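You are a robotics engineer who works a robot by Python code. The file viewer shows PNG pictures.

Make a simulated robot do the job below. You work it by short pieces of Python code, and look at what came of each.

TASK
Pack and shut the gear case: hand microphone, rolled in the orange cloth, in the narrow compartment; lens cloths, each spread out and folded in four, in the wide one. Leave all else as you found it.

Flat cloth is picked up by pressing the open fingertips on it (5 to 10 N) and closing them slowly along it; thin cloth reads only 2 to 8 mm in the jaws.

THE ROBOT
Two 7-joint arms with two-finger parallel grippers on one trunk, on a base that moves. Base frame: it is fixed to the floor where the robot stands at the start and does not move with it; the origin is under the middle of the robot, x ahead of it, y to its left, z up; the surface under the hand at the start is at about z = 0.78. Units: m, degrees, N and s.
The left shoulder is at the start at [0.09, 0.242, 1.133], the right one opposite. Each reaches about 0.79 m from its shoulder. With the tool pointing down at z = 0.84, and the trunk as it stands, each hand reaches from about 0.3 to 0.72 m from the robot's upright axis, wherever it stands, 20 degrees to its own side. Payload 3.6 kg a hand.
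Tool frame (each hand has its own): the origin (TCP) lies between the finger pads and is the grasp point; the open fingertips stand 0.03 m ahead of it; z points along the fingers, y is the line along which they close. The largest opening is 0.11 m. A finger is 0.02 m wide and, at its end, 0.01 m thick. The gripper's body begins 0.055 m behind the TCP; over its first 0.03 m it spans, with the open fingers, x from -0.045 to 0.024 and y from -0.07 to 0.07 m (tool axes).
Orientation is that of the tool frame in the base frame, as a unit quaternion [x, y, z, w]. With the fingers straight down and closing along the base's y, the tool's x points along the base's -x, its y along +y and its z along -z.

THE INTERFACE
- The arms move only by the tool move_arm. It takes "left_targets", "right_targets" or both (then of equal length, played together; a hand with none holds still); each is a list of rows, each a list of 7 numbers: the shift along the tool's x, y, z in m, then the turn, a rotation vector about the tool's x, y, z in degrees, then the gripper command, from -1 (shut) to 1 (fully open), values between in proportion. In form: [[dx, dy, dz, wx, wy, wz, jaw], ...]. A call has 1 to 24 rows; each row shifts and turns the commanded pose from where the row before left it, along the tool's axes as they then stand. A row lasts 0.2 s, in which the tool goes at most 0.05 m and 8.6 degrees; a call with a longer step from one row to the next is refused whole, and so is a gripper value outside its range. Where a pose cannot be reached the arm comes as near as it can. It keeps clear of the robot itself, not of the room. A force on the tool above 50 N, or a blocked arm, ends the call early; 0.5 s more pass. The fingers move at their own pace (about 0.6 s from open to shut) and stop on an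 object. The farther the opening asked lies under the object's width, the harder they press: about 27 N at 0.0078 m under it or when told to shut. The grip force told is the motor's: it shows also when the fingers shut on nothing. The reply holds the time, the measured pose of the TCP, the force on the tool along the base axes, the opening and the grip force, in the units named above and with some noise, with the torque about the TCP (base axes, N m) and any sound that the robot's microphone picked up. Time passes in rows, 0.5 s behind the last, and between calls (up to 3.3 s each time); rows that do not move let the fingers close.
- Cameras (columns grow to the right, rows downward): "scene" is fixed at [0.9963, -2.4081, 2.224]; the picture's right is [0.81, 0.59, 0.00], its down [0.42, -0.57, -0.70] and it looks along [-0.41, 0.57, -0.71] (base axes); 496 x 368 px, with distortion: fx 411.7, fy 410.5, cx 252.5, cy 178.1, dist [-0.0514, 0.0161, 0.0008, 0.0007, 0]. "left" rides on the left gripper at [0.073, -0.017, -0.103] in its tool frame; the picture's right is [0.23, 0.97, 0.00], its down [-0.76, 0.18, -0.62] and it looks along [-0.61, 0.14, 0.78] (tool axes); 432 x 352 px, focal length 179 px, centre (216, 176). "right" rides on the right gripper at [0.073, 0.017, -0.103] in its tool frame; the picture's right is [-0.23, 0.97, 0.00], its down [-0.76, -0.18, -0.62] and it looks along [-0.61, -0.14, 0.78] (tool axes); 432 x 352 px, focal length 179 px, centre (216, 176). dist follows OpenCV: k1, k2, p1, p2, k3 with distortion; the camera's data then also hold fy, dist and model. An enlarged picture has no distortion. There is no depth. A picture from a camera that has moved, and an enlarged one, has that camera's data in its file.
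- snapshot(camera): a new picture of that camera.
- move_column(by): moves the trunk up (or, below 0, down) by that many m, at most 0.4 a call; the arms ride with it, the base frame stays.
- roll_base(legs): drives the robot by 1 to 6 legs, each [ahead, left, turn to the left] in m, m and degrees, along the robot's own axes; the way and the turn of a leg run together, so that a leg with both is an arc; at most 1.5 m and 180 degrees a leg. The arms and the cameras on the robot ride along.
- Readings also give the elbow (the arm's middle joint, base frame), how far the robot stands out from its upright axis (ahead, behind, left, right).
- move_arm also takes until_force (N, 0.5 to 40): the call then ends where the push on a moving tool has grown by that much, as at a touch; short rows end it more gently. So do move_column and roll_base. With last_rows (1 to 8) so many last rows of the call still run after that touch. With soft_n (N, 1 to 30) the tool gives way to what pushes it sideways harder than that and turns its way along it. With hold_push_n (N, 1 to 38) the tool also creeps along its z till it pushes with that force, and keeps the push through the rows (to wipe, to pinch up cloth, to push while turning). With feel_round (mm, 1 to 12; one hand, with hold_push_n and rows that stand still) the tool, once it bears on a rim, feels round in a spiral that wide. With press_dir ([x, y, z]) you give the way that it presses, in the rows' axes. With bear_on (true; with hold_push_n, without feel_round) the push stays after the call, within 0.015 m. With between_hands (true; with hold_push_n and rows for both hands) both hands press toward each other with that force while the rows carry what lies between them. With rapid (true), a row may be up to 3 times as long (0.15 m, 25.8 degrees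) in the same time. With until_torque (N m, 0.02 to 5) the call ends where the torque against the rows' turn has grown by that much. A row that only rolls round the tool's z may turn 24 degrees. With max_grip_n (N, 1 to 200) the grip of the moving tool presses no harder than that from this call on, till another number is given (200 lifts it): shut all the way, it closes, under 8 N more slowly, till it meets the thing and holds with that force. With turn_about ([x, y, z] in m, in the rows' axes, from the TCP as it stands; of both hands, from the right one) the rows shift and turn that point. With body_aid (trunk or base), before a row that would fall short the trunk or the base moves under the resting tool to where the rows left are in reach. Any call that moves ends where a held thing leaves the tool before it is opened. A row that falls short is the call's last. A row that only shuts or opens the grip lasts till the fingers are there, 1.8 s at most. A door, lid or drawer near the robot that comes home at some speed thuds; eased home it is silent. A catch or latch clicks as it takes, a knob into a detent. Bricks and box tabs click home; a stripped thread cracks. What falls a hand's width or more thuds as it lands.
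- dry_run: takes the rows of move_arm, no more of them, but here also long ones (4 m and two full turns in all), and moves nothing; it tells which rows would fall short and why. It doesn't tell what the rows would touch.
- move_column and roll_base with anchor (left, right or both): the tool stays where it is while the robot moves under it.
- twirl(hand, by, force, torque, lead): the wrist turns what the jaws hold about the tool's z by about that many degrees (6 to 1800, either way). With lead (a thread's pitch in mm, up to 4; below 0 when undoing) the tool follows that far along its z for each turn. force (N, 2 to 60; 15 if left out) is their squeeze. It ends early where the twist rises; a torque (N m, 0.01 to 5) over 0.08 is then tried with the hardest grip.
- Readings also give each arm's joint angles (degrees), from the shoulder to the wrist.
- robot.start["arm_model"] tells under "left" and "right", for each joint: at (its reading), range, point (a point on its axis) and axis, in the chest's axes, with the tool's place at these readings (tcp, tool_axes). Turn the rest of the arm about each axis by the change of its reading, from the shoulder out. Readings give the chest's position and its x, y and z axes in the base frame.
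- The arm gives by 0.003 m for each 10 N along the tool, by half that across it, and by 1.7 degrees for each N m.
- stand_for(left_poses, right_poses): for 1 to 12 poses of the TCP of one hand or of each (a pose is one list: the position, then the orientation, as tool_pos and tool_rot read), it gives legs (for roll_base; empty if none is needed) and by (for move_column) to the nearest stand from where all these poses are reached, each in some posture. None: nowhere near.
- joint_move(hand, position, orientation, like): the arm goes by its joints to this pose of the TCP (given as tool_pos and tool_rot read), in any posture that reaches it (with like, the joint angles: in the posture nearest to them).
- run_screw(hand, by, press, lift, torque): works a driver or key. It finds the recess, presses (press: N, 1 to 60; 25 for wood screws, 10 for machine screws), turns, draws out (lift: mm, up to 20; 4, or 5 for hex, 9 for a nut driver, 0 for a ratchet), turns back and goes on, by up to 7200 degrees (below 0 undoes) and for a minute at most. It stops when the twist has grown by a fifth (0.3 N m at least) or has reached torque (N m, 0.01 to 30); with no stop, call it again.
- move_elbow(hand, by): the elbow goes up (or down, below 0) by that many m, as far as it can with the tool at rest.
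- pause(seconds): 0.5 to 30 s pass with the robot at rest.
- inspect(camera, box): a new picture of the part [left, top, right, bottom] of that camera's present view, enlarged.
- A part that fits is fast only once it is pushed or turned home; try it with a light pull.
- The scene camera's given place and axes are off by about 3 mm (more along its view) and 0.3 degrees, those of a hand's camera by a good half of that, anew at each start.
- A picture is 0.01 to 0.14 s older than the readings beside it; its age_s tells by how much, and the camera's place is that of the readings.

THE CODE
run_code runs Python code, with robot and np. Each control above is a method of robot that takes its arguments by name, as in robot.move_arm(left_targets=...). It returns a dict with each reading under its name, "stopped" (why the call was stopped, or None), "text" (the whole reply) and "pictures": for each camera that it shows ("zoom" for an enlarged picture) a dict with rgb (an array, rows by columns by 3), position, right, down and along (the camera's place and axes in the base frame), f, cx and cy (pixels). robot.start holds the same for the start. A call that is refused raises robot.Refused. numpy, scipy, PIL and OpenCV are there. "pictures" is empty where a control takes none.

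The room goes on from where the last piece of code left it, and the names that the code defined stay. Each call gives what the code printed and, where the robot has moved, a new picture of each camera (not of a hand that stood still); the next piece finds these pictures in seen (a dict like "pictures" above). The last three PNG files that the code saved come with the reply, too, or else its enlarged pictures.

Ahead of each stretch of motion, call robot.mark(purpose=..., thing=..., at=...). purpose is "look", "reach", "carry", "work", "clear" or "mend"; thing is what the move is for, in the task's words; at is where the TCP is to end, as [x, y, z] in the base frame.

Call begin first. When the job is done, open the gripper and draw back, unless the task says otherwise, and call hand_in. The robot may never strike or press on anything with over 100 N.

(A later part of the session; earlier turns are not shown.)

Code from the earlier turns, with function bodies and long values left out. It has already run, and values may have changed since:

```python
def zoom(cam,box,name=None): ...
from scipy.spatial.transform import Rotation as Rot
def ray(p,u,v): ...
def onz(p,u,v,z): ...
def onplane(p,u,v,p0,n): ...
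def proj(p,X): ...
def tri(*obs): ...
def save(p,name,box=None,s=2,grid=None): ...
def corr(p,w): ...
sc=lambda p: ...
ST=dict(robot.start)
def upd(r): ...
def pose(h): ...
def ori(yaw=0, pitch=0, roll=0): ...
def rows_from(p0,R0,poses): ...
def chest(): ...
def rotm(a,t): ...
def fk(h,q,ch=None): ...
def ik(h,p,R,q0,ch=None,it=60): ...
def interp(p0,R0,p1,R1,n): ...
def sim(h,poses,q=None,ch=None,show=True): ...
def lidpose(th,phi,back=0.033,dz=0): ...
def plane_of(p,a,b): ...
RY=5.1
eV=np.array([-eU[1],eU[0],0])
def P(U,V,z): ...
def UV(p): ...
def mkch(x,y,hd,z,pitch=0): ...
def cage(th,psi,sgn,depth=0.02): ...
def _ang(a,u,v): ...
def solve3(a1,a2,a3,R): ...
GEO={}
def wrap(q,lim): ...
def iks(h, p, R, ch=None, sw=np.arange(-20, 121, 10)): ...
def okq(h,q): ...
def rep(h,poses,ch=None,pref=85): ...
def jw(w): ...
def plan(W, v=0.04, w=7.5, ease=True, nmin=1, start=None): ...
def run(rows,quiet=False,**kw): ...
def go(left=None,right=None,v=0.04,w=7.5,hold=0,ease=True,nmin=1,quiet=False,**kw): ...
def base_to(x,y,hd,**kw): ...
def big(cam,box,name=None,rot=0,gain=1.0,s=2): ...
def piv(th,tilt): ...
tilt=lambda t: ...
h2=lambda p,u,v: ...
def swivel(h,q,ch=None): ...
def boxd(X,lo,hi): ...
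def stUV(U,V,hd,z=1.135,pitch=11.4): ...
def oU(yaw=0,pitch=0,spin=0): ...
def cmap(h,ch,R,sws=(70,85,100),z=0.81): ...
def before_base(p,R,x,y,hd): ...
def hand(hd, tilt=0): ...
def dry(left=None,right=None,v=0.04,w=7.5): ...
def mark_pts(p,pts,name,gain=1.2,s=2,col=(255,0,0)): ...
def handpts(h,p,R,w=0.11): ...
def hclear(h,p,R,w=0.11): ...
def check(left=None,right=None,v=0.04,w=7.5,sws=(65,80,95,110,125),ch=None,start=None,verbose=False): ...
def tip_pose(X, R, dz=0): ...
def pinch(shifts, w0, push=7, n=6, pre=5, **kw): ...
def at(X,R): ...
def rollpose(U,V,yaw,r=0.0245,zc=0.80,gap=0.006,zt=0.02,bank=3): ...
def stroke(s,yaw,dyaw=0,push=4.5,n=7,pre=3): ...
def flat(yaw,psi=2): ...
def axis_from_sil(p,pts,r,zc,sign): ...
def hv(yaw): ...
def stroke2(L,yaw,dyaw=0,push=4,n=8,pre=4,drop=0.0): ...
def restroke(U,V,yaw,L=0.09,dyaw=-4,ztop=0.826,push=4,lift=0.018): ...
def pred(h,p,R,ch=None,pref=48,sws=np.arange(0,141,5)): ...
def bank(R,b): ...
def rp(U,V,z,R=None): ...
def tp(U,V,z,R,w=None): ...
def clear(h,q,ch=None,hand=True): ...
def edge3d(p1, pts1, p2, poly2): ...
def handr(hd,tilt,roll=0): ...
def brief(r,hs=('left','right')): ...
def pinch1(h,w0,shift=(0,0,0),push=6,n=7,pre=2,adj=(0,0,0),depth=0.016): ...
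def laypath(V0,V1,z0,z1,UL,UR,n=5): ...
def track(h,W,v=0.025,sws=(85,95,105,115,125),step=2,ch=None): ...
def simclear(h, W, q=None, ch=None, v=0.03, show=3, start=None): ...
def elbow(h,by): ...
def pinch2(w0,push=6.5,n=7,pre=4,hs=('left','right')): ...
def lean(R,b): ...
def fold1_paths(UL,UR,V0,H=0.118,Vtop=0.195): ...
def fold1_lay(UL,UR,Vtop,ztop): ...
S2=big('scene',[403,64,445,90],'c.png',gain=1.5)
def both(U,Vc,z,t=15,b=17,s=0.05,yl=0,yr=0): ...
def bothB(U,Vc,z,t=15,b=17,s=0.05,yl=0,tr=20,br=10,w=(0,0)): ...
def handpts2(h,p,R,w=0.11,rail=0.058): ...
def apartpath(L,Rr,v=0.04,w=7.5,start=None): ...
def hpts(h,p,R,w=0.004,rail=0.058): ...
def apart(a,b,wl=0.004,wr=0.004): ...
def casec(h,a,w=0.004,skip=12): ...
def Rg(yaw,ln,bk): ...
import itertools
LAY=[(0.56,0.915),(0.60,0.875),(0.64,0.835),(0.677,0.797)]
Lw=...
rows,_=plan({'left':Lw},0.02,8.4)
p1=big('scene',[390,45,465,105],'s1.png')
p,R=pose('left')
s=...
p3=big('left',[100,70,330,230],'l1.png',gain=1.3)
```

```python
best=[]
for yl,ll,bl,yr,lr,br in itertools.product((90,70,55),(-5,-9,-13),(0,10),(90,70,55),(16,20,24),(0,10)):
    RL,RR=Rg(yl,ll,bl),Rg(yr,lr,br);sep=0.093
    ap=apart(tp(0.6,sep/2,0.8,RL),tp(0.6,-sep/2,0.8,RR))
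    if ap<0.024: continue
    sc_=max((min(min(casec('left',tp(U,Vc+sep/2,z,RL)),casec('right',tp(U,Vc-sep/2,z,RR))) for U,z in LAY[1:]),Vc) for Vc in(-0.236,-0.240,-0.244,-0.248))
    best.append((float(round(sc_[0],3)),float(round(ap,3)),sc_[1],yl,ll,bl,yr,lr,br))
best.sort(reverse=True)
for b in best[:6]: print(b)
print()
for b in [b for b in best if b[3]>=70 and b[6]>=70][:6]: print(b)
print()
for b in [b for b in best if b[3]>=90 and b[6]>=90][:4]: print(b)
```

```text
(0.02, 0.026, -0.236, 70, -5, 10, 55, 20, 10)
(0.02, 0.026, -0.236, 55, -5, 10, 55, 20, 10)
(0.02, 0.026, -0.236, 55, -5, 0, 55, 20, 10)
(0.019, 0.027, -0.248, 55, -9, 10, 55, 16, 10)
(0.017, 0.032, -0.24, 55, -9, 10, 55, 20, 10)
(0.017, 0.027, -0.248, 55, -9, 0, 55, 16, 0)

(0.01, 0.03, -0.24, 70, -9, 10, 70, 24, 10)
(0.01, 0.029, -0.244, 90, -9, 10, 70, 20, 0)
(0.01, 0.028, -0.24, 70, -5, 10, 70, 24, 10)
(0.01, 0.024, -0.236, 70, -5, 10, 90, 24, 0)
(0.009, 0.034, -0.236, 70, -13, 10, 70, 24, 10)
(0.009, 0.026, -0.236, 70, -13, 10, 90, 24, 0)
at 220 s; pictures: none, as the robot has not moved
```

```python
for cfg in [(70,-5,10,55,20,10,-0.236),(70,-7,10,62,21,10,-0.239),(70,-9,10,70,22,10,-0.24),(70,-9,5,70,22,5,-0.24)]:
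    RL,RR=Rg(*cfg[:3]),Rg(*cfg[3:6]);Vc=cfg[6];sep=0.093
    print(cfg,'apart %.3f'%apart(tp(0.6,sep/2,0.8,RL),tp(0.6,-sep/2,0.8,RR)),[(round(casec('left',tp(U,Vc+sep/2,z,RL)),3),round(casec('right',tp(U,Vc-sep/2,z,RR)),3)) for U,z in LAY])
RL,RR=Rg(70,-7,10),Rg(62,21,10)
Lw=[tp(0.478,0.155,0.83,Rg(88,-12,2),0),tp(0.478,0.1555,0.95,Rg(82,-10,8),0)]
Rw=[tp(0.478,0.063,0.833,Rg(88,27,2),0),tp(0.478,0.0625,0.952,Rg(80,24,8),0)]
apartpath(Lw,Rw,v=0.02);q=simclear('left',Lw,show=2);q=simclear('right',Rw,show=3);print(dry(Lw,Rw,v=0.02))
```

```text
(70, -5, 10, 55, 20, 10, -0.236) apart 0.026 [(np.float64(0.105), np.float64(0.089)), (np.float64(0.06), np.float64(0.051)), (np.float64(0.027), np.float64(0.02)), (np.float64(0.02), np.float64(0.02))]
(70, -7, 10, 62, 21, 10, -0.239) apart 0.024 [(np.float64(0.103), np.float64(0.088)), (np.float64(0.058), np.float64(0.049)), (np.float64(0.028), np.float64(0.019)), (np.float64(0.016), np.float64(0.016))]
(70, -9, 10, 70, 22, 10, -0.24) apart 0.027 [(np.float64(0.102), np.float64(0.087)), (np.float64(0.056), np.float64(0.046)), (np.float64(0.028), np.float64(0.021)), (np.float64(0.012), np.float64(0.013))]
(70, -9, 5, 70, 22, 5, -0.24) apart 0.027 [(np.float64(0.104), np.float64(0.089)), (np.float64(0.062), np.float64(0.051)), (np.float64(0.038), np.float64(0.028)), (np.float64(0.013), np.float64(0.01))]
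apart [0.032 0.03  0.028 0.026 0.024 0.023 0.022 0.019 0.017 0.015]
   0 [0.48 0.16 0.82] err0.000 sw70 clr49 [  68   16  -62   82  106 -116  -29] [0.2  0.29 0.97]
   2 [0.48 0.16 0.88] err0.000 sw73 clr10 [  74   18  -63   89  112 -120  -23] [0.2 0.3 1. ]
   4 [0.48 0.16 0.94] err0.000 sw76 clr-23 [  80   20  -62   93  119 -124  -20] [0.21 0.32 1.03]
   6 [0.47 0.16 0.98] err0.000 sw79 clr-28 [  85   21  -62   96  123 -126  -18] [0.21 0.32 1.06]
left min clearance -28 mm max err 0.000 end swivel 79
   0 [0.48 0.05 0.83] err0.000 sw105 clr296 [  88   35 -101  117 -143   64   18] [ 0.58 -0.3   1.06]
   3 [0.48 0.05 0.91] err0.000 sw109 clr280 [  99   34  -98  123 -137   76   20] [ 0.59 -0.29  1.11]
   6 [0.47 0.05 0.98] err0.000 sw114 clr278 [ 108   32  -93  124 -130   86   21] [ 0.59 -0.28  1.16]
right min clearance 278 mm max err 0.000 end swivel 114
True
at 220 s; pictures: scene
```

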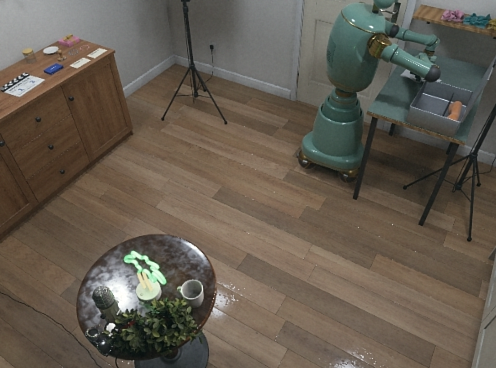

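```python
RL,RR=Rg(70,-7,10),Rg(60,20,10);VC=-0.239;sep=0.094
print('apart',apart(tp(0.6,sep/2,0.8,RL),tp(0.6,-sep/2,0.8,RR)))
x0,y0,h0=ST['robot x, y, heading'];HB=4+RY
ch=stUV(0.07,-0.16,4)
rep('left',[tp(U,VC+sep/2,z,RL,0) for U,z in[(0.58,1.06)]+LAY],ch,60);rep('right',[tp(U,VC-sep/2,z,RR,0) for U,z in[(0.58,1.06)]+LAY],ch,60)
eL=tp(0.58,VC+sep/2,1.055,RL,0);eR=tp(0.58,VC-sep/2,1.055,RR,0)
bL=before_base(eL[0],eL[1],x0,y0,HB)+(-1,);bR=before_base(eR[0],eR[1],x0,y0,HB)+(-1,)
print(UV(bL[0]),UV(bR[0]))
def pair(U,V,z,RL,RR,yaw=0,sep=0.093):
    Q=Rot.from_euler('z',yaw,degrees=True);d=Q.apply(eV)*sep/2;C=P(U,V,z)
    return (at(C+d,Q*RL),Q*RL,-1),(at(C-d,Q*RR),Q*RR,-1)
W=[pair(0.478,0.104,0.825,Rg(87,-12,2),Rg(86,27,2),0,0.091),pair(0.48,0.075,0.89,Rg(81,-10,5),Rg(78,25,5),2),pair(0.495,0.035,0.965,Rg(75,-9,8),Rg(68,22,8),11),(bL,bR)]
Lw=[a for a,b in W];Rw=[b for a,b in W]
apartpath(Lw,Rw,v=0.025);qL=simclear('left',Lw,show=2,v=0.025);qR=simclear('right',Rw,show=3,v=0.025);print(dry(Lw,Rw,v=0.025))
```

```text
apart 0.023828731633620308
[ 0.575 -0.188  1.089] d=0.493 sw 85..140 @95 q=[  99   -2  -60   81  130 -143   19] elbUV=[0.46 0.07 1.14]
[ 0.555 -0.188  0.944] d=0.455 sw 60..140 @75 q=[  74   -1  -59   93  107 -141   15] elbUV=[0.43 0.08 1.  ]
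[ 0.595 -0.188  0.904] d=0.491 sw 30..140 @70 q=[  72   -3  -58   82   93 -129   -2] elbUV=[0.42 0.07 0.99]
[ 0.635 -0.188  0.864] d=0.530 sw 25..140 @75 q=[  75   -3  -65   68   86 -111  -18] elbUV=[0.43 0.06 1.  ]
[ 0.672 -0.188  0.826] d=0.569 sw 25..140 @85 q=[ 80  -7 -75  50  87 -93 -32] elbUV=[0.44 0.04 1.03]
[ 0.575 -0.296  1.088] d=0.391 sw 50..135 @60 q=[  87   41  -46  110 -138  132  -41] elbUV=[ 0.44 -0.57  1.09]
[ 0.555 -0.296  0.943] d=0.349 sw 50..135 @65 q=[  66   48  -49  121 -140  109  -31] elbUV=[ 0.39 -0.6   1.02]
[ 0.595 -0.296  0.903] d=0.392 sw 45..135 @65 q=[  65   45  -53  110 -140  102  -35] elbUV=[ 0.39 -0.58  1.  ]
[ 0.635 -0.296  0.863] d=0.438 sw 45..135 @60 q=[  61   39  -50   98 -144  100  -44] elbUV=[ 0.4  -0.56  0.98]
[ 0.672 -0.296  0.825] d=0.483 sw 40..135 @60 q=[  63   34  -53   85 -142   93  -48] elbUV=[ 0.41 -0.53  0.98]
[0.5259 0.0585 1.0843] [ 0.5783 -0.0358  1.0828]
apart [0.031 0.027 0.024 0.021 0.017 0.016 0.017 0.022 0.027 0.026 0.024 0.023 0.023 0.024]
   0 [0.48 0.16 0.82] err0.000 sw70 clr51 [  68   16  -62   82  106 -116  -29] [0.2  0.29 0.97]
   2 [0.48 0.15 0.87] err0.000 sw73 clr22 [  72   17  -63   88  110 -120  -24] [0.21 0.3  0.99]
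   4 [0.48 0.13 0.91] err0.000 sw78 clr4 [  77   17  -64   94  114 -122  -19] [0.22 0.3  1.02]
   6 [0.48 0.11 0.95] err0.000 sw84 clr-9 [  83   15  -66   97  118 -123  -11] [0.23 0.3  1.04]
   8 [0.48 0.09 0.99] err0.000 sw91 clr-12 [  89   12  -67   98  121 -124   -4] [0.25 0.29 1.08]
   10 [0.49 0.07 1.03] err0.000 sw99 clr-7 [  97    8  -69   94  125 -125    4] [0.27 0.28 1.12]
   12 [0.52 0.06 1.07] err0.000 sw106 clr26 [ 105    3  -70   85  128 -126    9] [0.28 0.25 1.16]
   13 [0.53 0.06 1.08] err0.000 sw108 clr37 [ 106    1  -70   81  129 -126    9] [0.29 0.24 1.17]
left min clearance -12 mm max err 0.000 end swivel 108
   0 [0.48 0.05 0.82] err0.000 sw105 clr297 [  87   35 -101  117 -143   64   19] [ 0.58 -0.3   1.06]
   3 [0.48 0.03 0.89] err0.000 sw106 clr302 [  96   39  -98  125 -138   74   22] [ 0.59 -0.31  1.1 ]
   6 [ 0.49 -0.01  0.96] err0.000 sw104 clr334 [ 105   46  -94  131 -128   81   18] [ 0.59 -0.35  1.14]
   9 [ 0.52 -0.03  1.02] err0.000 sw100 clr359 [ 112   51  -90  127 -114   86    3] [ 0.58 -0.38  1.17]
   12 [ 0.57 -0.03  1.07] err0.000 sw92 clr382 [ 118   52  -88  114 -103   92  -21] [ 0.57 -0.39  1.19]
   13 [ 0.58 -0.04  1.08] err0.000 sw90 clr386 [ 119   52  -88  111 -102   93  -25] [ 0.57 -0.39  1.2 ]
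right min clearance 293 mm max err 0.000 end swivel 90
True
at 220 s; pictures: scene
```

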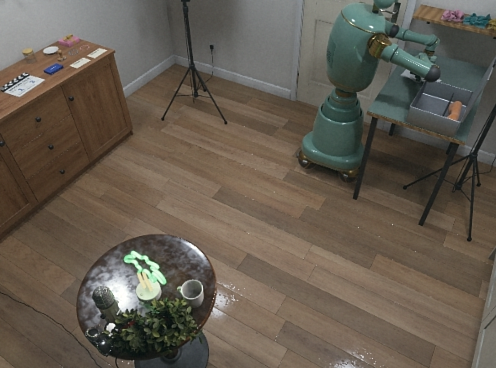

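```python
def q_at_sw(h,sw,ch=None,pR=None,q0=None):
    p,R=pR or pose(h);q0=np.array(ST[h+'_joint angles'] if q0 is None else q0)
    d,res=iks(h,p,R,ch,[sw]);r=min(res,key=lambda r:np.abs(r[1]-q0).sum());return r[1],r[2]
eL=tp(0.57,VC+sep/2,1.045,RL,0);eR=tp(0.57,VC-sep/2,1.045,RR,0)
bL=before_base(eL[0],eL[1],x0,y0,HB)+(-1,);bR=before_base(eR[0],eR[1],x0,y0,HB)+(-1,)
W=[pair(0.478,0.102,0.825,Rg(87,-12,2),Rg(84,27,2),0,0.092),pair(0.48,0.065,0.89,Rg(80,-11,5),Rg(72,26,5),4),pair(0.495,0.025,0.965,Rg(74,-9,8),Rg(64,22,8),14,0.094),(bL,bR)]
Lw=[a for a,b in W];Rw=[b for a,b in W]
apartpath(Lw,Rw,v=0.025)
for sw in(50,35):
    q,e=q_at_sw('left',sw);print(sw,np.round(q),np.round(UV(e),3))
    qL=simclear('left',Lw,q=q,show=2,v=0.025)
```

```text
apart [0.031 0.028 0.027 0.024 0.024 0.025 0.026 0.028 0.03  0.027 0.024 0.023 0.023 0.024]
50 [  57.    9.  -46.   81.   99. -132.  -27.] [0.198 0.244 0.927]
   0 [0.48 0.16 0.82] err0.000 sw51 clr67 [  58    9  -46   82  102 -133  -25] [0.2  0.25 0.93]
   2 [0.48 0.15 0.87] err0.000 sw56 clr51 [  63   11  -48   89  109 -138  -17] [0.21 0.26 0.95]
   4 [0.47 0.12 0.91] err0.000 sw64 clr37 [  68   11  -53   95  115 -138  -10] [0.22 0.27 0.98]
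   6 [0.47 0.09 0.95] err0.000 sw73 clr20 [  75   10  -57   99  120 -138    0] [0.24 0.27 1.01]
   8 [0.48 0.07 1.  ] err0.000 sw83 clr3 [  84    7  -60   99  123 -138    8] [0.26 0.27 1.05]
   10 [0.5  0.06 1.04] err0.000 sw92 clr-6 [  93    4  -62   93  127 -137   15] [0.28 0.26 1.1 ]
   12 [0.52 0.05 1.07] err0.000 sw98 clr16 [  99    0  -63   85  128 -138   18] [0.29 0.24 1.13]
left min clearance -7 mm max err 0.000 end swivel 98
35 [  51.    1.  -33.   81.   96. -145.  -24.] [0.201 0.205 0.906]
   0 [0.48 0.16 0.82] err0.000 sw45 clr67 [  55    6  -41   82  100 -139  -23] [0.2  0.23 0.92]
   2 [0.48 0.15 0.87] err0.000 sw56 clr51 [  63   11  -48   89  109 -138  -17] [0.21 0.26 0.95]
   4 [0.47 0.12 0.91] err0.000 sw64 clr37 [  68   11  -53   95  115 -138  -10] [0.22 0.27 0.98]
   6 [0.47 0.09 0.95] err0.000 sw73 clr20 [  75   10  -57   99  120 -138    0] [0.24 0.27 1.01]
   8 [0.48 0.07 1.  ] err0.000 sw83 clr3 [  84    7  -60   99  123 -138    8] [0.26 0.27 1.05]
   10 [0.5  0.06 1.04] err0.000 sw92 clr-6 [  93    4  -62   93  127 -137   15] [0.28 0.26 1.1 ]
   12 [0.52 0.05 1.07] err0.000 sw98 clr16 [  99    0  -63   85  128 -138   18] [0.29 0.24 1.13]
left min clearance -7 mm max err 0.000 end swivel 98
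at 220 s; pictures: none, as the robot has not moved
```

```python
def trial(bk,V1,V2,U2,Ue,ze,sw=None,show=0):
    RLe,RRe=Rg(70,-7,bk),Rg(60,21,bk)
    eL=tp(Ue,VC+sep/2,ze,RLe,0);eR=tp(Ue,VC-sep/2,ze,RRe,0)
    bL=before_base(eL[0],eL[1],x0,y0,HB)+(-1,);bR=before_base(eR[0],eR[1],x0,y0,HB)+(-1,)
    W=[pair(0.478,0.100,0.825,Rg(87,-12,bk*0.25),Rg(84,27,bk*0.25),0,0.092),pair(0.482,V1,0.885,Rg(80,-11,bk*0.65),Rg(72,26,bk*0.65),4),pair(U2,V2,0.96,Rg(74,-9,bk),Rg(64,22,bk),14,0.094),(bL,bR)]
    Lw=[a for a,b in W];Rw=[b for a,b in W]
    q=None if sw is None else q_at_sw('left',sw)[0]
    print(bk,V1,V2,U2,Ue,ze,sw,end=' ');simclear('left',Lw,q=q,show=show,v=0.025)
    return Lw,Rw
for bk in(10,22,32):
    for sw in(None,50):
        trial(bk,0.055,0.005,0.51,0.57,1.045,sw)
        trial(bk,0.035,-0.02,0.51,0.57,1.045,sw)
```

```text
10 0.055 0.005 0.51 0.57 1.045 None left min clearance -10 mm max err 0.000 end swivel 107
10 0.035 -0.02 0.51 0.57 1.045 None left min clearance -4 mm max err 0.000 end swivel 107
10 0.055 0.005 0.51 0.57 1.045 50 left min clearance 1 mm max err 0.000 end swivel 98
10 0.035 -0.02 0.51 0.57 1.045 50 left min clearance 10 mm max err 0.000 end swivel 98
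22 0.055 0.005 0.51 0.57 1.045 None left min clearance -10 mm max err 0.000 end swivel 108
22 0.035 -0.02 0.51 0.57 1.045 None left min clearance -7 mm max err 0.000 end swivel 108
22 0.055 0.005 0.51 0.57 1.045 50 left min clearance -1 mm max err 0.000 end swivel 99
22 0.035 -0.02 0.51 0.57 1.045 50 left min clearance 3 mm max err 0.000 end swivel 99
32 0.055 0.005 0.51 0.57 1.045 None left min clearance -9 mm max err 0.000 end swivel 107
32 0.035 -0.02 0.51 0.57 1.045 None left min clearance -6 mm max err 0.000 end swivel 106
32 0.055 0.005 0.51 0.57 1.045 50 left min clearance -3 mm max err 0.000 end swivel 101
32 0.035 -0.02 0.51 0.57 1.045 50 left min clearance -2 mm max err 0.000 end swivel 101
at 220 s; pictures: none, as the robot has not moved
```

```python
def trial(c,V1,V2,U2,Ue,ze,sw=None,show=0,bk=10):
    RLe,RRe=Rg(70,-7+c,bk),Rg(60,21+c*0.9,bk)
    eL=tp(Ue,VC+sep/2,ze,RLe,0);eR=tp(Ue,VC-sep/2,ze,RRe,0)
    bL=before_base(eL[0],eL[1],x0,y0,HB)+(-1,);bR=before_base(eR[0],eR[1],x0,y0,HB)+(-1,)
    W=[pair(0.478,0.100,0.825,Rg(87,-12+c*0.4,bk*0.25),Rg(84,27+c*0.4,bk*0.25),0,0.092),pair(0.482,V1,0.885,Rg(80,-11+c,bk*0.65),Rg(72,26+c,bk*0.65),4),pair(U2,V2,0.96,Rg(74,-9+c,bk),Rg(64,22+c,bk),14,0.094),(bL,bR)]
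    Lw=[a for a,b in W];Rw=[b for a,b in W]
    q=None if sw is None else q_at_sw('left',sw)[0]
    print(c,V1,V2,U2,Ue,ze,sw,end=' ');simclear('left',Lw,q=q,show=show,v=0.025)
    return Lw,Rw
for c in(10,18,26):
    for sw in(None,50):
        trial(c,0.06,0.015,0.505,0.57,1.045,sw)
        trial(c,0.04,-0.01,0.505,0.57,1.045,sw)
```

```text
10 0.06 0.015 0.505 0.57 1.045 None left min clearance -9 mm max err 0.000 end swivel 118
10 0.04 -0.01 0.505 0.57 1.045 None left min clearance -5 mm max err 0.000 end swivel 118
10 0.06 0.015 0.505 0.57 1.045 50 left min clearance -2 mm max err 0.000 end swivel 113
10 0.04 -0.01 0.505 0.57 1.045 50 left min clearance 8 mm max err 0.000 end swivel 113
18 0.06 0.015 0.505 0.57 1.045 None left min clearance -7 mm max err 0.000 end swivel 126
18 0.04 -0.01 0.505 0.57 1.045 None left min clearance -4 mm max err 0.000 end swivel 126
18 0.06 0.015 0.505 0.57 1.045 50 left min clearance -3 mm max err 0.000 end swivel 126
18 0.04 -0.01 0.505 0.57 1.045 50 left min clearance 6 mm max err 0.000 end swivel 126
26 0.06 0.015 0.505 0.57 1.045 None left min clearance -6 mm max err 0.000 end swivel 139
26 0.04 -0.01 0.505 0.57 1.045 None left min clearance -1 mm max err 0.000 end swivel 139
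26 0.06 0.015 0.505 0.57 1.045 50 left min clearance -2 mm max err 0.000 end swivel 139
26 0.04 -0.01 0.505 0.57 1.045 50 left min clearance 4 mm max err 0.000 end swivel 139
at 220 s; pictures: none, as the robot has not moved
```

```python
for c in(-10,-18,-26):
    for sw in(None,50,35):
        trial(c,0.06,0.015,0.505,0.57,1.045,sw)
        trial(c,0.04,-0.01,0.505,0.57,1.045,sw)
```

```text
-10 0.06 0.015 0.505 0.57 1.045 None left min clearance -10 mm max err 0.000 end swivel 97
-10 0.04 -0.01 0.505 0.57 1.045 None left min clearance -11 mm max err 0.000 end swivel 97
-10 0.06 0.015 0.505 0.57 1.045 50 left min clearance -4 mm max err 0.000 end swivel 85
-10 0.04 -0.01 0.505 0.57 1.045 50 left min clearance -3 mm max err 0.000 end swivel 84
-10 0.06 0.015 0.505 0.57 1.045 35 left min clearance -1 mm max err 0.000 end swivel 83
-10 0.04 -0.01 0.505 0.57 1.045 35 left min clearance -0 mm max err 0.000 end swivel 82
-18 0.06 0.015 0.505 0.57 1.045 None left min clearance -12 mm max err 0.000 end swivel 88
-18 0.04 -0.01 0.505 0.57 1.045 None left min clearance -10 mm max err 0.000 end swivel 88
-18 0.06 0.015 0.505 0.57 1.045 50 left min clearance -1 mm max err 0.000 end swivel 74
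-18 0.04 -0.01 0.505 0.57 1.045 50 left min clearance -0 mm max err 0.000 end swivel 74
-18 0.06 0.015 0.505 0.57 1.045 35 left min clearance 5 mm max err 0.000 end swivel 72
-18 0.04 -0.01 0.505 0.57 1.045 35 left min clearance 6 mm max err 0.000 end swivel 71
-26 0.06 0.015 0.505 0.57 1.045 None left min clearance -12 mm max err 0.000 end swivel 80
-26 0.04 -0.01 0.505 0.57 1.045 None left min clearance -12 mm max err 0.000 end swivel 79
-26 0.06 0.015 0.505 0.57 1.045 50 left min clearance 9 mm max err 0.000 end swivel 64
-26 0.04 -0.01 0.505 0.57 1.045 50 left min clearance 10 mm max err 0.000 end swivel 64
-26 0.06 0.015 0.505 0.57 1.045 35 left min clearance 12 mm max err 0.000 end swivel 60
-26 0.04 -0.01 0.505 0.57 1.045 35 left min clearance 20 mm max err 0.000 end swivel 60
at 220 s; pictures: none, as the robot has not moved
```

```python
def trial2(U,V,z,yaw,sw,show=0):
    W=[pair(0.478,0.104,0.825,Rg(88,-13,0),Rg(86,27,0),0,0.091),pair(0.477,(V+0.104)/2,0.88,Rg(84,-13,2),Rg(78,25,2),yaw*0.3,0.092),pair(U,V,z,Rg(76,-13,4),Rg(68,22,4),yaw,0.093)]
    Lw=[a for a,b in W];Rw=[b for a,b in W]
    q=None if sw is None else q_at_sw('left',sw)[0]
    print(U,V,z,yaw,sw,end=' ');qL=simclear('left',Lw,q=q,show=show,v=0.025)
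    return Lw,Rw,qL
for sw in(None,50,42):
    for a in[(0.475,0.07,0.928,0),(0.475,0.05,0.928,0),(0.47,0.05,0.928,15),(0.475,0.03,0.928,10)]: trial2(*a,sw)
```

```text
0.475 0.07 0.928 0 None left min clearance -18 mm max err 0.000 end swivel 80
0.475 0.05 0.928 0 None left min clearance -11 mm max err 0.000 end swivel 82
0.47 0.05 0.928 15 None left min clearance -10 mm max err 0.000 end swivel 85
0.475 0.03 0.928 10 None left min clearance -5 mm max err 0.000 end swivel 85
0.475 0.07 0.928 0 50 left min clearance 1 mm max err 0.000 end swivel 70
0.475 0.05 0.928 0 50 left min clearance 10 mm max err 0.000 end swivel 71
0.47 0.05 0.928 15 50 left min clearance 13 mm max err 0.000 end swivel 73
0.475 0.03 0.928 10 50 left min clearance 21 mm max err 0.000 end swivel 73
0.475 0.07 0.928 0 42 left min clearance 1 mm max err 0.000 end swivel 70
0.475 0.05 0.928 0 42 left min clearance 10 mm max err 0.000 end swivel 71
0.47 0.05 0.928 15 42 left min clearance 13 mm max err 0.000 end swivel 73
0.475 0.03 0.928 10 42 left min clearance 21 mm max err 0.000 end swivel 73
at 220 s; pictures: none, as the robot has not moved
```

```python
def margin(h,a,ch,sws=np.arange(20,131,10)):
    d,res=iks(h,a[0],a[1],ch,sws);b=-99,None
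    for s,q,e,mg in res:
        if not okq(h,q): continue
        g=GEO[h]['lim'];m=np.minimum(q-g[:,0],g[:,1]-q)-np.array([0,0,0,0,8,12,0]);m[3]=min(q[3]-25,144-q[3])
        c=clear(h,q,ch,hand=False)
        sco=min(m.min(),(c-0.01)*500)
        if sco>b[0]: b=sco,s
    return b
KEY=[pair(0.478,0.109,0.78,Rg(90,-13,0),Rg(90,28,0),0,0.09),pair(0.48,0.07,0.93,Rg(76,-13,4),Rg(68,22,4)),pair(0.52,-0.05,1.04,Rg(70,-12,10),Rg(60,21,10)),pair(0.57,VC,1.045,Rg(70,-12,10),Rg(60,20,10)),pair(0.56,VC,0.915,RL,RR),pair(0.677,VC,0.797,RL,RR)]
out=[]
for U,V,hd in itertools.product((0.07,0.10),(-0.16,-0.2,-0.24,-0.28,-0.32),(0,5,10,15,20,25)):
    if np.hypot(0.35-U,-0.39-V)<0.30: continue
    ch=stUV(U,V,hd);m=[margin(h,k[i],ch) for k in KEY for i,h in enumerate(('left','right'))]
    out.append((round(min(x[0] for x in m),1),U,V,hd,[(int(x[0]),x[1] and int(x[1])) for x in m]))
out.sort(key=lambda x:-x[0])
for o in out[:8]: print(o)
```

```text
(np.float64(14.4), 0.07, -0.16, 5, [(25, 50), (20, 100), (20, 110), (24, 120), (22, 110), (33, 110), (28, 120), (29, 70), (28, 120), (22, 80), (14, 100), (43, 90)])
(np.float64(14.1), 0.07, -0.16, 0, [(24, 40), (14, 100), (15, 100), (18, 120), (21, 110), (38, 120), (29, 110), (34, 80), (35, 110), (27, 90), (24, 100), (47, 100)])
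(np.float64(13.7), 0.1, -0.16, 5, [(25, 50), (20, 110), (13, 100), (24, 120), (21, 110), (27, 110), (29, 110), (22, 70), (29, 120), (15, 70), (19, 100), (42, 100)])
(np.float64(13.2), 0.1, -0.2, 5, [(24, 50), (13, 100), (16, 100), (17, 120), (20, 100), (33, 120), (27, 110), (23, 80), (36, 110), (17, 80), (26, 100), (43, 100)])
(np.float64(12.9), 0.07, -0.2, 5, [(24, 50), (12, 100), (22, 110), (17, 120), (21, 100), (38, 130), (28, 110), (30, 80), (35, 110), (23, 80), (22, 100), (46, 100)])
(np.float64(12.3), 0.1, -0.2, 10, [(27, 50), (19, 110), (20, 110), (23, 120), (21, 110), (28, 120), (28, 110), (19, 70), (29, 120), (12, 70), (17, 100), (41, 100)])
(np.float64(12.0), 0.07, -0.2, 10, [(28, 50), (19, 100), (20, 110), (24, 120), (21, 110), (33, 120), (27, 120), (25, 70), (28, 120), (18, 80), (11, 100), (41, 100)])
(np.float64(11.6), 0.07, -0.24, 10, [(28, 50), (11, 100), (23, 100), (16, 120), (20, 100), (38, 130), (28, 100), (27, 80), (35, 110), (21, 90), (19, 100), (44, 100)])
at 220 s; pictures: none, as the robot has not moved
```

```python
def carryW(V1=0.06,V2=0.0,c=0,U0=0.478,V0=0.109):
    return [pair(U0,V0-0.007,0.825,Rg(87,-13+c*.3,1),Rg(85,27+c*.3,1),0,0.091),pair(U0+0.002,V1,0.885,Rg(81,-13+c*.7,3),Rg(75,25+c*.7,3),0,0.092),pair(U0+0.012,V2,0.96,Rg(75,-13+c,6),Rg(66,22+c,6),0),pair(0.515,-0.10,1.035,Rg(70,-12+c,10),Rg(60,20+c,10)),pair(0.575,VC,1.045,Rg(70,-11,10),Rg(60,19,10),0,0.094)]
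import io,contextlib
def quiet_sim(h,W,q,ch,v=0.03):
    b=io.StringIO()
    with contextlib.redirect_stdout(b): q=simclear(h,W,q=q,ch=ch,show=0,v=v)
    return b.getvalue().strip(),q
for st in[(0.07,-0.2,8),(0.07,-0.24,10),(0.07,-0.24,15),(0.07,-0.27,12),(0.07,-0.22,3)]:
    ch=stUV(*st)
    for sw in(55,40):
        for V1,V2,c in[(0.06,0.0,0),(0.04,-0.03,0),(0.05,-0.02,-10)]:
            W=carryW(V1,V2,c);q,e=q_at_sw('left',sw,ch)
            print(st,sw,V1,V2,c,quiet_sim('left',[a for a,b in W],q,ch)[0])
```

```text
(0.07, -0.2, 8) 55 0.06 0.0 0 left min clearance -31 mm max err 0.000 end swivel 94
(0.07, -0.2, 8) 55 0.04 -0.03 0 left min clearance -18 mm max err 0.000 end swivel 93
(0.07, -0.2, 8) 55 0.05 -0.02 -10 left min clearance -16 mm max err 0.000 end swivel 96
(0.07, -0.2, 8) 40 0.06 0.0 0 left min clearance -14 mm max err 0.000 end swivel 90
(0.07, -0.2, 8) 40 0.04 -0.03 0 left min clearance -4 mm max err 0.000 end swivel 90
(0.07, -0.2, 8) 40 0.05 -0.02 -10 left min clearance 10 mm max err 0.000 end swivel 90
(0.07, -0.24, 10) 55 0.06 0.0 0 left min clearance -15 mm max err 0.000 end swivel 93
(0.07, -0.24, 10) 55 0.04 -0.03 0 left min clearance -6 mm max err 0.000 end swivel 93
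(0.07, -0.24, 10) 55 0.05 -0.02 -10 left min clearance -5 mm max err 0.000 end swivel 95
(0.07, -0.24, 10) 40 0.06 0.0 0 left min clearance 2 mm max err 0.000 end swivel 88
(0.07, -0.24, 10) 40 0.04 -0.03 0 left min clearance 12 mm max err 0.000 end swivel 88
(0.07, -0.24, 10) 40 0.05 -0.02 -10 left min clearance 21 mm max err 0.000 end swivel 89
(0.07, -0.24, 15) 55 0.06 0.0 0 left min clearance -8 mm max err 0.000 end swivel 95
(0.07, -0.24, 15) 55 0.04 -0.03 0 left min clearance 0 mm max err 0.000 end swivel 95
(0.07, -0.24, 15) 55 0.05 -0.02 -10 left min clearance 2 mm max err 0.000 end swivel 98
(0.07, -0.24, 15) 40 0.06 0.0 0 left min clearance 8 mm max err 0.000 end swivel 89
(0.07, -0.24, 15) 40 0.04 -0.03 0 left min clearance 19 mm max err 0.000 end swivel 88
(0.07, -0.24, 15) 40 0.05 -0.02 -10 left min clearance 29 mm max err 0.000 end swivel 89
(0.07, -0.27, 12) 55 0.06 0.0 0 left min clearance 8 mm max err 0.000 end swivel 93
(0.07, -0.27, 12) 55 0.04 -0.03 0 left min clearance 13 mm max err 0.000 end swivel 93
(0.07, -0.27, 12) 55 0.05 -0.02 -10 left min clearance 13 mm max err 0.000 end swivel 95
(0.07, -0.27, 12) 40 0.06 0.0 0 left min clearance 21 mm max err 0.000 end swivel 87
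(0.07, -0.27, 12) 40 0.04 -0.03 0 left min clearance 28 mm max err 0.000 end swivel 87
(0.07, -0.27, 12) 40 0.05 -0.02 -10 left min clearance 34 mm max err 0.000 end swivel 88
(0.07, -0.22, 3) 55 0.06 0.0 0 left min clearance -26 mm max err 0.000 end swivel 89
(0.07, -0.22, 3) 55 0.04 -0.03 0 left min clearance -14 mm max err 0.000 end swivel 89
(0.07, -0.22, 3) 55 0.05 -0.02 -10 left min clearance -13 mm max err 0.000 end swivel 92
(0.07, -0.22, 3) 40 0.06 0.0 0 left min clearance -11 mm max err 0.000 end swivel 88
(0.07, -0.22, 3) 40 0.04 -0.03 0 left min clearance -2 mm max err 0.000 end swivel 88
(0.07, -0.22, 3) 40 0.05 -0.02 -10 left min clearance 7 mm max err 0.000 end swivel 88
at 220 s; pictures: none, as the robot has not moved
```

```python
pa=big('scene',[300,130,400,200],'a.png',gain=1.5)
S2=(0.07,-0.26,14)
qs={h:np.array(ST[h+'_joint angles']) for h in('left','right')}
w0=pair(0.478,0.107,0.815,Rg(88,-14,0),Rg(87,26,0),0,0.091)
for a in np.linspace(0,1,6):
    ch=stUV(0.07,-0.16+(S2[1]+0.16)*a,33+(S2[2]-33)*a)
    for h,k in zip(('left','right'),w0):
        qs[h],e,pts=ik(h,k[0],k[1],qs[h],ch)
        print(h,np.round(qs[h]).astype(int),'sw%.0f'%swivel(h,qs[h],ch),'clr %.3f'%clear(h,qs[h],ch,hand=False),np.round(UV(pts[3]),2),end='  ')
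    print()
ch=stUV(*S2)
for sw in(50,42):
    W=carryW(0.05,-0.02,-6);q,e=q_at_sw('left',sw,ch,pR=w0[0][:2],q0=qs['left']);print(sw,np.round(q),np.round(UV(e),3))
    s,q2=quiet_sim('left',[a for a,b in W],q,ch);print(s)
s,qr=quiet_sim('right',[b for a,b in W],qs['right'],ch);print(s)
LW=[pair(U,VC,z,RL,RR,0,0.094) for U,z in [(0.57,0.98)]+LAY]
simclear('left',[a for a,b in LW],q=q2,ch=ch,start={'left':W[-1][0][:2]},show=3);simclear('right',[b for a,b in LW],q=qr,ch=ch,start={'right':W[-1][1][:2]},show=3)
```

```text
Traceback (most recent call last):
  File "code131", line 1, in <module>
    pa=big('scene',[300,130,400,200],'a.png',gain=1.5)
  File "code18", line 4, in big
    if cam=='scene': p=sc(p)
                       ~~^^^
  File "code7", line 13, in <lambda>
    sc=lambda p:corr(p,W)
                ~~~~^^^^^
  File "code7", line 3, in corr
    q=dict(p);R=Rot.from_rotvec(w[:3]).as_matrix()
                ~~~~~~~~~~~~~~~^^^^^^^
ValueError: setting an array element with a sequence. The requested array has an inhomogeneous shape after 3 dimensions. The detected shape was (3, 2, 3) + inhomogeneous part.
at 220 s; pictures: 375_zoom.png
```

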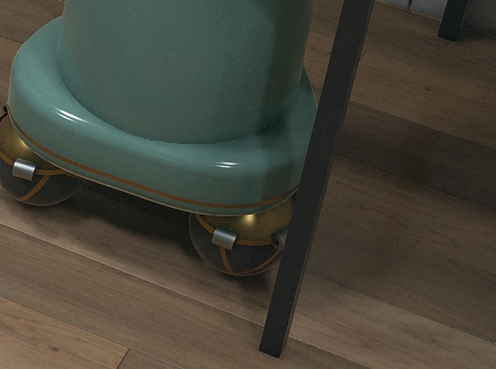

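```python
raw=zoom('scene',[390,45,465,105])
A=np.array([raw[k] for k in('right','down','along')]).T;B=np.array([p1[k] for k in('right','down','along')]).T
print(Rot.from_matrix(B@A.T).as_rotvec(),np.array(p1['position'])-np.array(raw['position']),p1['f'],raw['f'])
import types
used={}
for n,f in list(globals().items()):
    if isinstance(f,types.FunctionType) and f.__code__.co_filename.startswith('code'):
        def names(c):
            s=set(c.co_names)
            for k in c.co_consts:
                if isinstance(k,types.CodeType): s|=names(k)
            return s
        for g in names(f.__code__):
            if g in globals() and not isinstance(globals()[g],(types.FunctionType,types.ModuleType,type)): used.setdefault(g,[]).append(n)
print({k:v[:3] for k,v in used.items()})
```

```text
[-0.0022  0.0148  0.0035] [0. 0. 0.] 2444.7 2444.7
{'robot': ['zoom', 'run', 'dry'], 'W': ['sc'], 'ST': ['upd', 'pose', 'chest'], 'RD': ['ori'], 'T': ['chest', 'fk', 'ik'], 'AM': ['fk', 'ik'], 'cv': ['lidpose', 'cage', 'piv'], 'hinge': ['lidpose', 'cage', 'piv'], 'cu': ['lidpose', 'cage', 'piv'], 'ez': ['lidpose', 'P', 'tip_pose'], 'CY': ['lidpose', 'cage', 'piv'], 'front': ['lidpose', 'cage', 'piv'], 'eU': ['P', 'UV', 'axis_from_sil'], 'eV': ['P', 'UV', 'bank'], 'GEO': ['iks', 'pred', 'simclear'], 'JAW': ['plan', 'run', 'stroke'], 'PIC': ['run'], 'SHTOP': ['clear'], 'MUV': ['clear', 'hclear', 'casec'], 'SHU': ['clear'], 'RY': ['stUV', 'oU', 'hand'], 'PSI': ['rollpose'], 'Rc': ['rp'], 'WALLS': ['casec'], 'y0': ['trial'], 'HB': ['trial'], 'VC': ['trial', 'carryW'], 'sep': ['trial'], 'x0': ['trial']}
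at 220 s; pictures: 376_zoom.png
```

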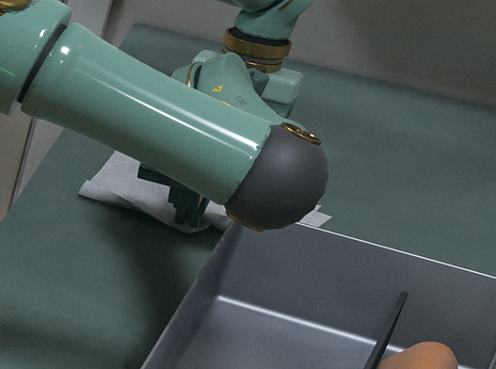

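```python
SCENE_W=Rot.from_matrix(B@A.T).as_rotvec().copy()
sc=lambda p:corr(p,SCENE_W)
pa=big('scene',[300,130,400,200])
print('wheel',np.round(UV(onz(pa,237,232,0.08)),3),'rear wheel',np.round(UV(onz(pa,35,165,0.08)),3),'leg foot',np.round(UV(onz(pa,262,352,0)),3),np.round(UV(onz(pa,280,357,0)),3))
S2=(0.07,-0.26,14)
qs={h:np.array(ST[h+'_joint angles']) for h in('left','right')}
w0=pair(0.478,0.107,0.815,Rg(88,-14,0),Rg(87,26,0),0,0.091)
for a in np.linspace(0,1,6):
    ch=stUV(0.07,-0.16+(S2[1]+0.16)*a,33+(S2[2]-33)*a)
    for h,k in zip(('left','right'),w0):
        qs[h],e,pts=ik(h,k[0],k[1],qs[h],ch)
        print(h,np.round(qs[h]).astype(int),'sw%.0f'%swivel(h,qs[h],ch),'clr %.3f'%clear(h,qs[h],ch,hand=False),np.round(UV(pts[3]),2),end='  ')
    print()
ch=stUV(*S2)
for sw in(50,42):
    CW=carryW(0.05,-0.02,-6);q,e=q_at_sw('left',sw,ch,pR=w0[0][:2],q0=qs['left']);print(sw,np.round(q),np.round(UV(e),3))
    s,q2=quiet_sim('left',[a for a,b in CW],q,ch);print(s)
s,qr=quiet_sim('right',[b for a,b in CW],qs['right'],ch);print(s)
LW=[pair(U,VC,z,RL,RR,0,0.094) for U,z in [(0.57,0.98)]+LAY]
simclear('left',[a for a,b in LW],q=q2,ch=ch,start={'left':CW[-1][0][:2]},show=3);simclear('right',[b for a,b in LW],q=qr,ch=ch,start={'right':CW[-1][1][:2]},show=3)
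```

```text
wheel [ 0.234 -0.272  0.08 ] rear wheel [-0.094 -0.291  0.08 ] leg foot [ 0.34  -0.408  0.   ] [ 0.367 -0.404  0.   ]
left [  70   17  -62   83  111 -119  -27] sw70 clr 0.034 [0.21 0.29 0.98]  right [  90   35 -100  117 -139   67   18] sw105 clr 0.288 [ 0.59 -0.3   1.07]  
left [  69   24  -60   87  112 -118  -28] sw68 clr 0.034 [0.2  0.29 0.98]  right [  90   26 -100  109 -135   67   15] sw108 clr 0.288 [ 0.57 -0.3   1.07]  
left [  67   31  -58   90  113 -118  -29] sw65 clr 0.034 [0.2  0.29 0.99]  right [  90   17  -99  101 -132   66   11] sw110 clr 0.288 [ 0.55 -0.31  1.07]  
left [  65   39  -55   93  115 -117  -30] sw63 clr 0.033 [0.2  0.28 0.99]  right [  90    8  -98   92 -128   65    6] sw112 clr 0.288 [ 0.53 -0.31  1.07]  
left [  62   46  -52   95  116 -115  -33] sw61 clr 0.032 [0.2  0.28 1.  ]  right [  90   -1  -98   82 -125   65    0] sw113 clr 0.288 [ 0.51 -0.32  1.06]  
left [  58   54  -48   96  117 -113  -36] sw60 clr 0.030 [0.2  0.27 1.01]  right [  89  -10  -97   71 -121   65   -7] sw114 clr 0.288 [ 0.48 -0.32  1.06]  
50 [  50.   49.  -36.   96.  117. -123.  -32.] [0.197 0.251 0.977]
left min clearance 17 mm max err 0.000 end swivel 92
42 [  46.   44.  -27.   96.  117. -133.  -28.] [0.2   0.235 0.954]
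left min clearance 29 mm max err 0.000 end swivel 88
right min clearance 288 mm max err 0.000 end swivel 96
   0 [ 0.57 -0.19  1.06] err0.000 sw87 clr185 [  93    2  -58   87  125 -138    4] [0.4  0.06 1.1 ]
   3 [ 0.56 -0.19  0.97] err0.000 sw80 clr190 [  80    3  -61   93  112 -136    3] [0.39 0.06 1.03]
   6 [ 0.6  -0.19  0.9 ] err0.000 sw66 clr231 [  70   -3  -55   81   92 -129  -16] [0.37 0.03 0.98]
   9 [ 0.66 -0.19  0.84] err0.000 sw60 clr260 [  71  -11  -53   53   74 -107  -42] [ 0.38 -0.02  0.99]
   10 [ 0.67 -0.19  0.83] err0.000 sw60 clr266 [  72  -13  -53   46   72 -101  -47] [ 0.38 -0.03  1.  ]
left min clearance 185 mm max err 0.000 end swivel 60
   0 [ 0.57 -0.3   1.06] err0.000 sw96 clr620 [ 116   51  -88  119 -110   92   -6] [ 0.48 -0.64  1.19]
   3 [ 0.56 -0.3   0.97] err0.000 sw96 clr610 [ 105   53  -92  125 -119   81    2] [ 0.48 -0.65  1.15]
   6 [ 0.6 -0.3  0.9] err0.000 sw96 clr608 [  97   51  -96  115 -122   72   -1] [ 0.48 -0.64  1.11]
   9 [ 0.66 -0.3   0.84] err0.000 sw95 clr611 [  90   44  -97   96 -118   64  -12] [ 0.5  -0.61  1.08]
   10 [ 0.67 -0.3   0.82] err0.000 sw95 clr613 [  89   43  -96   92 -117   63  -14] [ 0.5  -0.6   1.08]
right min clearance 608 mm max err 0.000 end swivel 95
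at 220 s; pictures: 377_zoom.png
```

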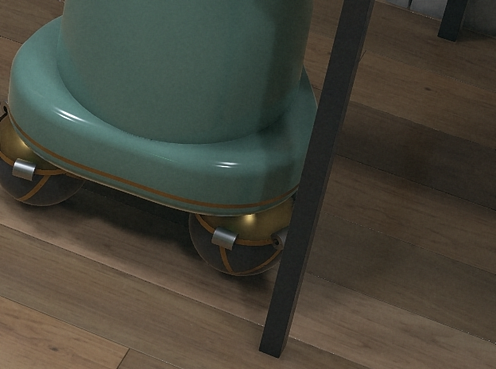

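```python
S2=(0.07,-0.26,13)
robot.mark(purpose='work',thing='grey lens cloth (second fold)',at=[float(x) for x in w0[1][0]])
if dry([w0[0]],[w0[1]],v=0.015):
    go([w0[0]],[w0[1]],v=0.015)
    X=P(S2[0],S2[1],0)
    r=base_to(X[0],X[1],S2[2]+RY,anchor='both')
p1=big('scene',[390,45,465,105],'s1.png')
p3=big('left',[20,20,412,340],'l1.png',gain=1.3)
p2=big('right',[20,0,412,320],'r1.png',gain=1.3)
```

```text
left tip [0.478  0.1531 0.8117] F [0.1, -0.3, 0.0] w 0.002 g 26.6 q [  70   16  -63   83  111 -118  -28] elb [0.206 0.293 0.984] clr 0.034
  right tip [0.4786 0.0614 0.814 ] F [-0.3, 0.2, -0.7] w 0.0017 g 25.0 q [  90   35 -100  118 -139   67   18] elb [ 0.586 -0.297  1.072] 
  left tip [0.4774 0.1533 0.812 ] F [0.1, -0.1, 0.3] w 0.002 g 26.4 q [  58   56  -49   97  117 -111  -37] elb [0.196 0.27  1.011] clr 0.028
  right tip [0.4784 0.062  0.8148] F [0.3, 0.2, -0.7] w 0.0017 g 24.2 q [  88  -11  -96   70 -122   66   -8] elb [ 0.477 -0.321  1.059] 
[0.0955, -0.2534, 18.5] [0.56, 0.31, 0.56, 0.3]
at 225 s; pictures: scene, right, left, s1.png, l1.png, r1.png
```

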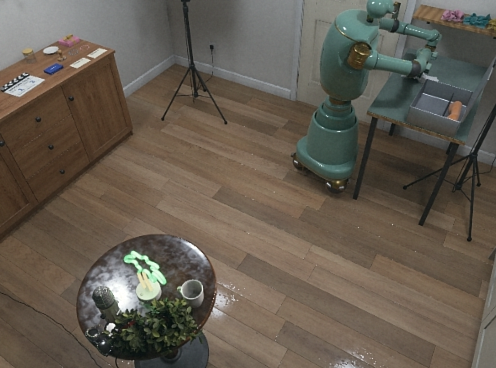

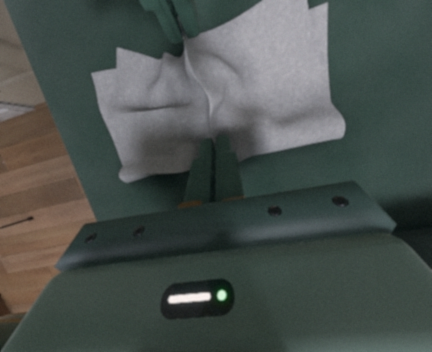

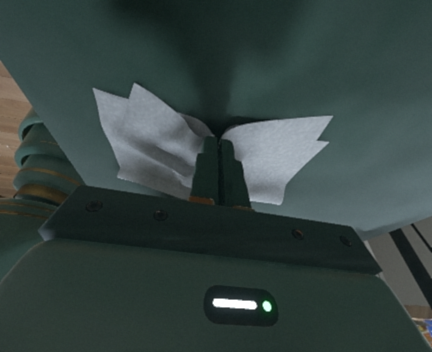

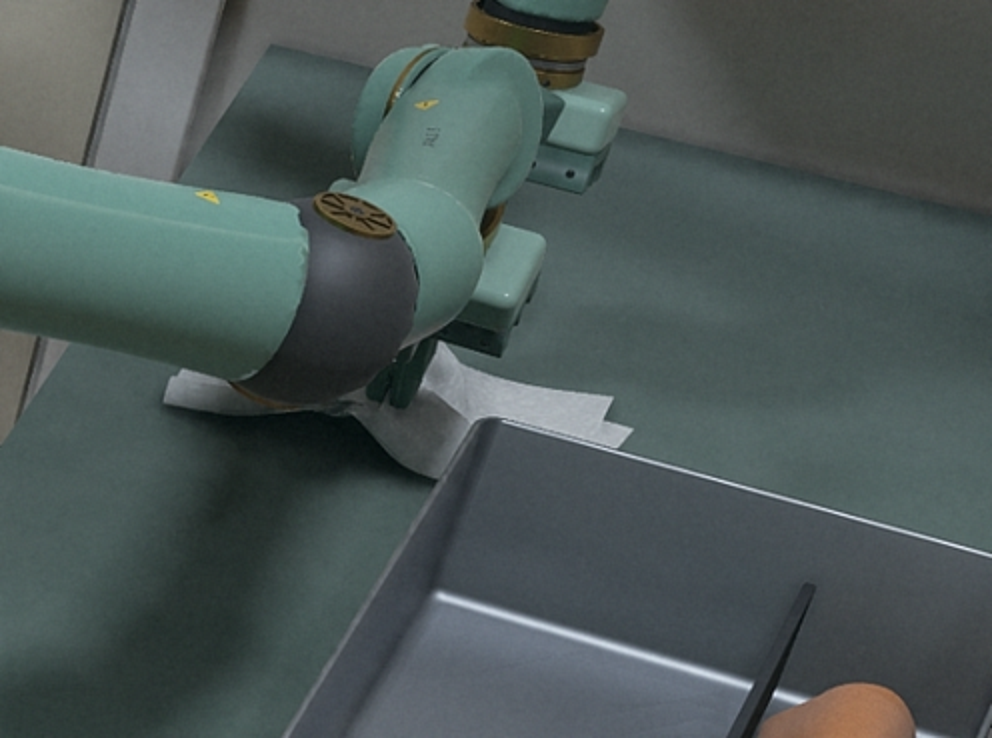

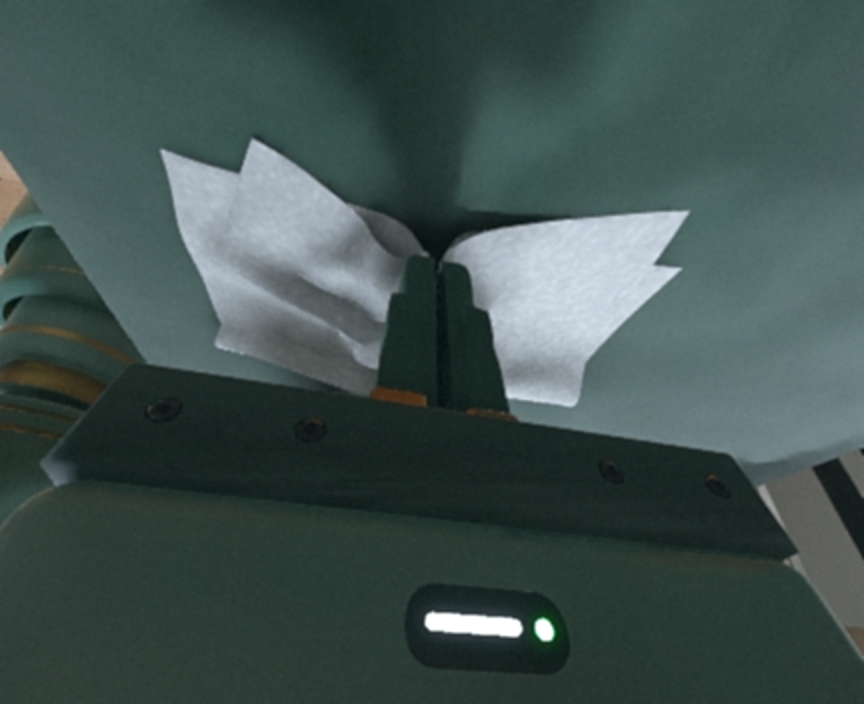

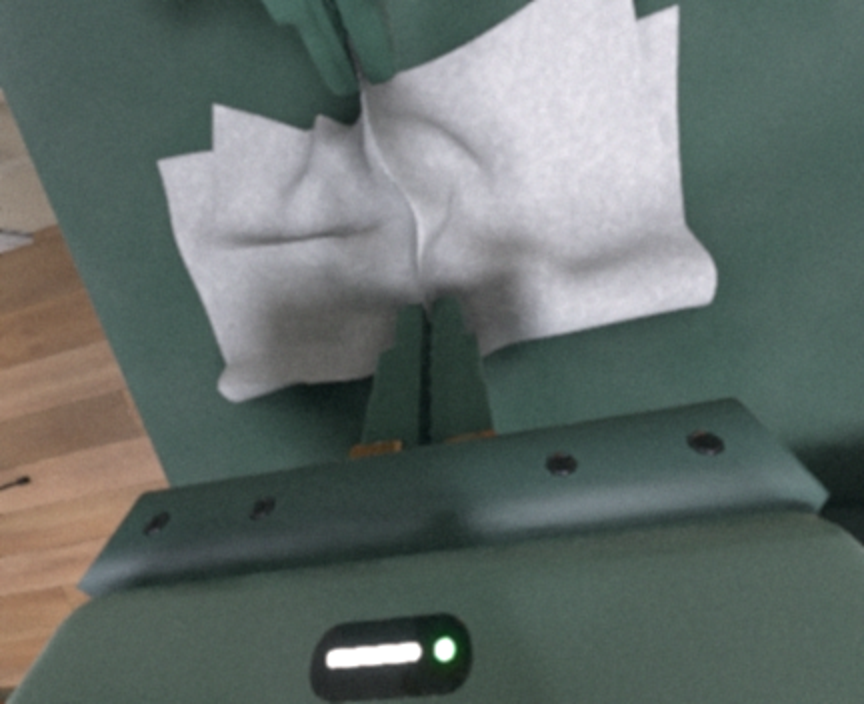

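```python
robot.mark(purpose='work',thing='grey lens cloth (second fold)',at=[float(x) for x in at(P(0.49,-0.065,0.96),RR)])
r=elbow('left',-0.058)
CW=[pair(0.48,0.09,0.85,Rg(85,-16,2),Rg(81,24,2),0,0.093),pair(0.48,0.048,0.895,Rg(80,-18,3),Rg(74,20,3),0,0.095),pair(0.488,-0.02,0.965,Rg(75,-18,6),Rg(66,16,6),0,0.096)]
Lw=[a for a,b in CW];Rw=[b for a,b in CW]
m=apartpath(Lw,Rw,v=0.025);s,q2=quiet_sim('left',Lw,None,None);print(s)
ok=float(s.split()[3])>=18 and m>0.02 and dry(Lw,Rw,v=0.025);print(ok)
if ok:
    go(Lw,Rw,v=0.025)
    p1=big('scene',[390,40,465,100],'s1.png')
    p3=big('left',[60,40,372,294],'l1.png',gain=1.3)
    p2=big('right',[60,20,372,274],'r1.png',gain=1.3)
```

```text
left tip [0.4772 0.1534 0.8119] F [-0.2, 0.1, 0.1] w 0.002 g 26.3 q [  46   46  -27   96  117 -132  -29] elb [0.199 0.238 0.956] clr 0.053
swivel 43
apart [0.029 0.029 0.026 0.025 0.026 0.027 0.029 0.031 0.029]
left min clearance 32 mm max err 0.000 end swivel 54
True
  left tip [0.4873 0.0276 0.9643] F [0.2, 0.1, 0.0] w 0.002 g 25.7 q [  70   44  -40  114  136 -133  -10] elb [0.265 0.242 1.025] clr 0.031
  right tip [ 0.4878 -0.0676  0.9648] F [-0.1, 0.3, -0.4] w 0.0017 g 24.3 q [ 110    7  -90  100 -119   90   14] elb [ 0.519 -0.414  1.175]
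at 230 s; pictures: scene, right, left, s1.png, l1.png, r1.png
```

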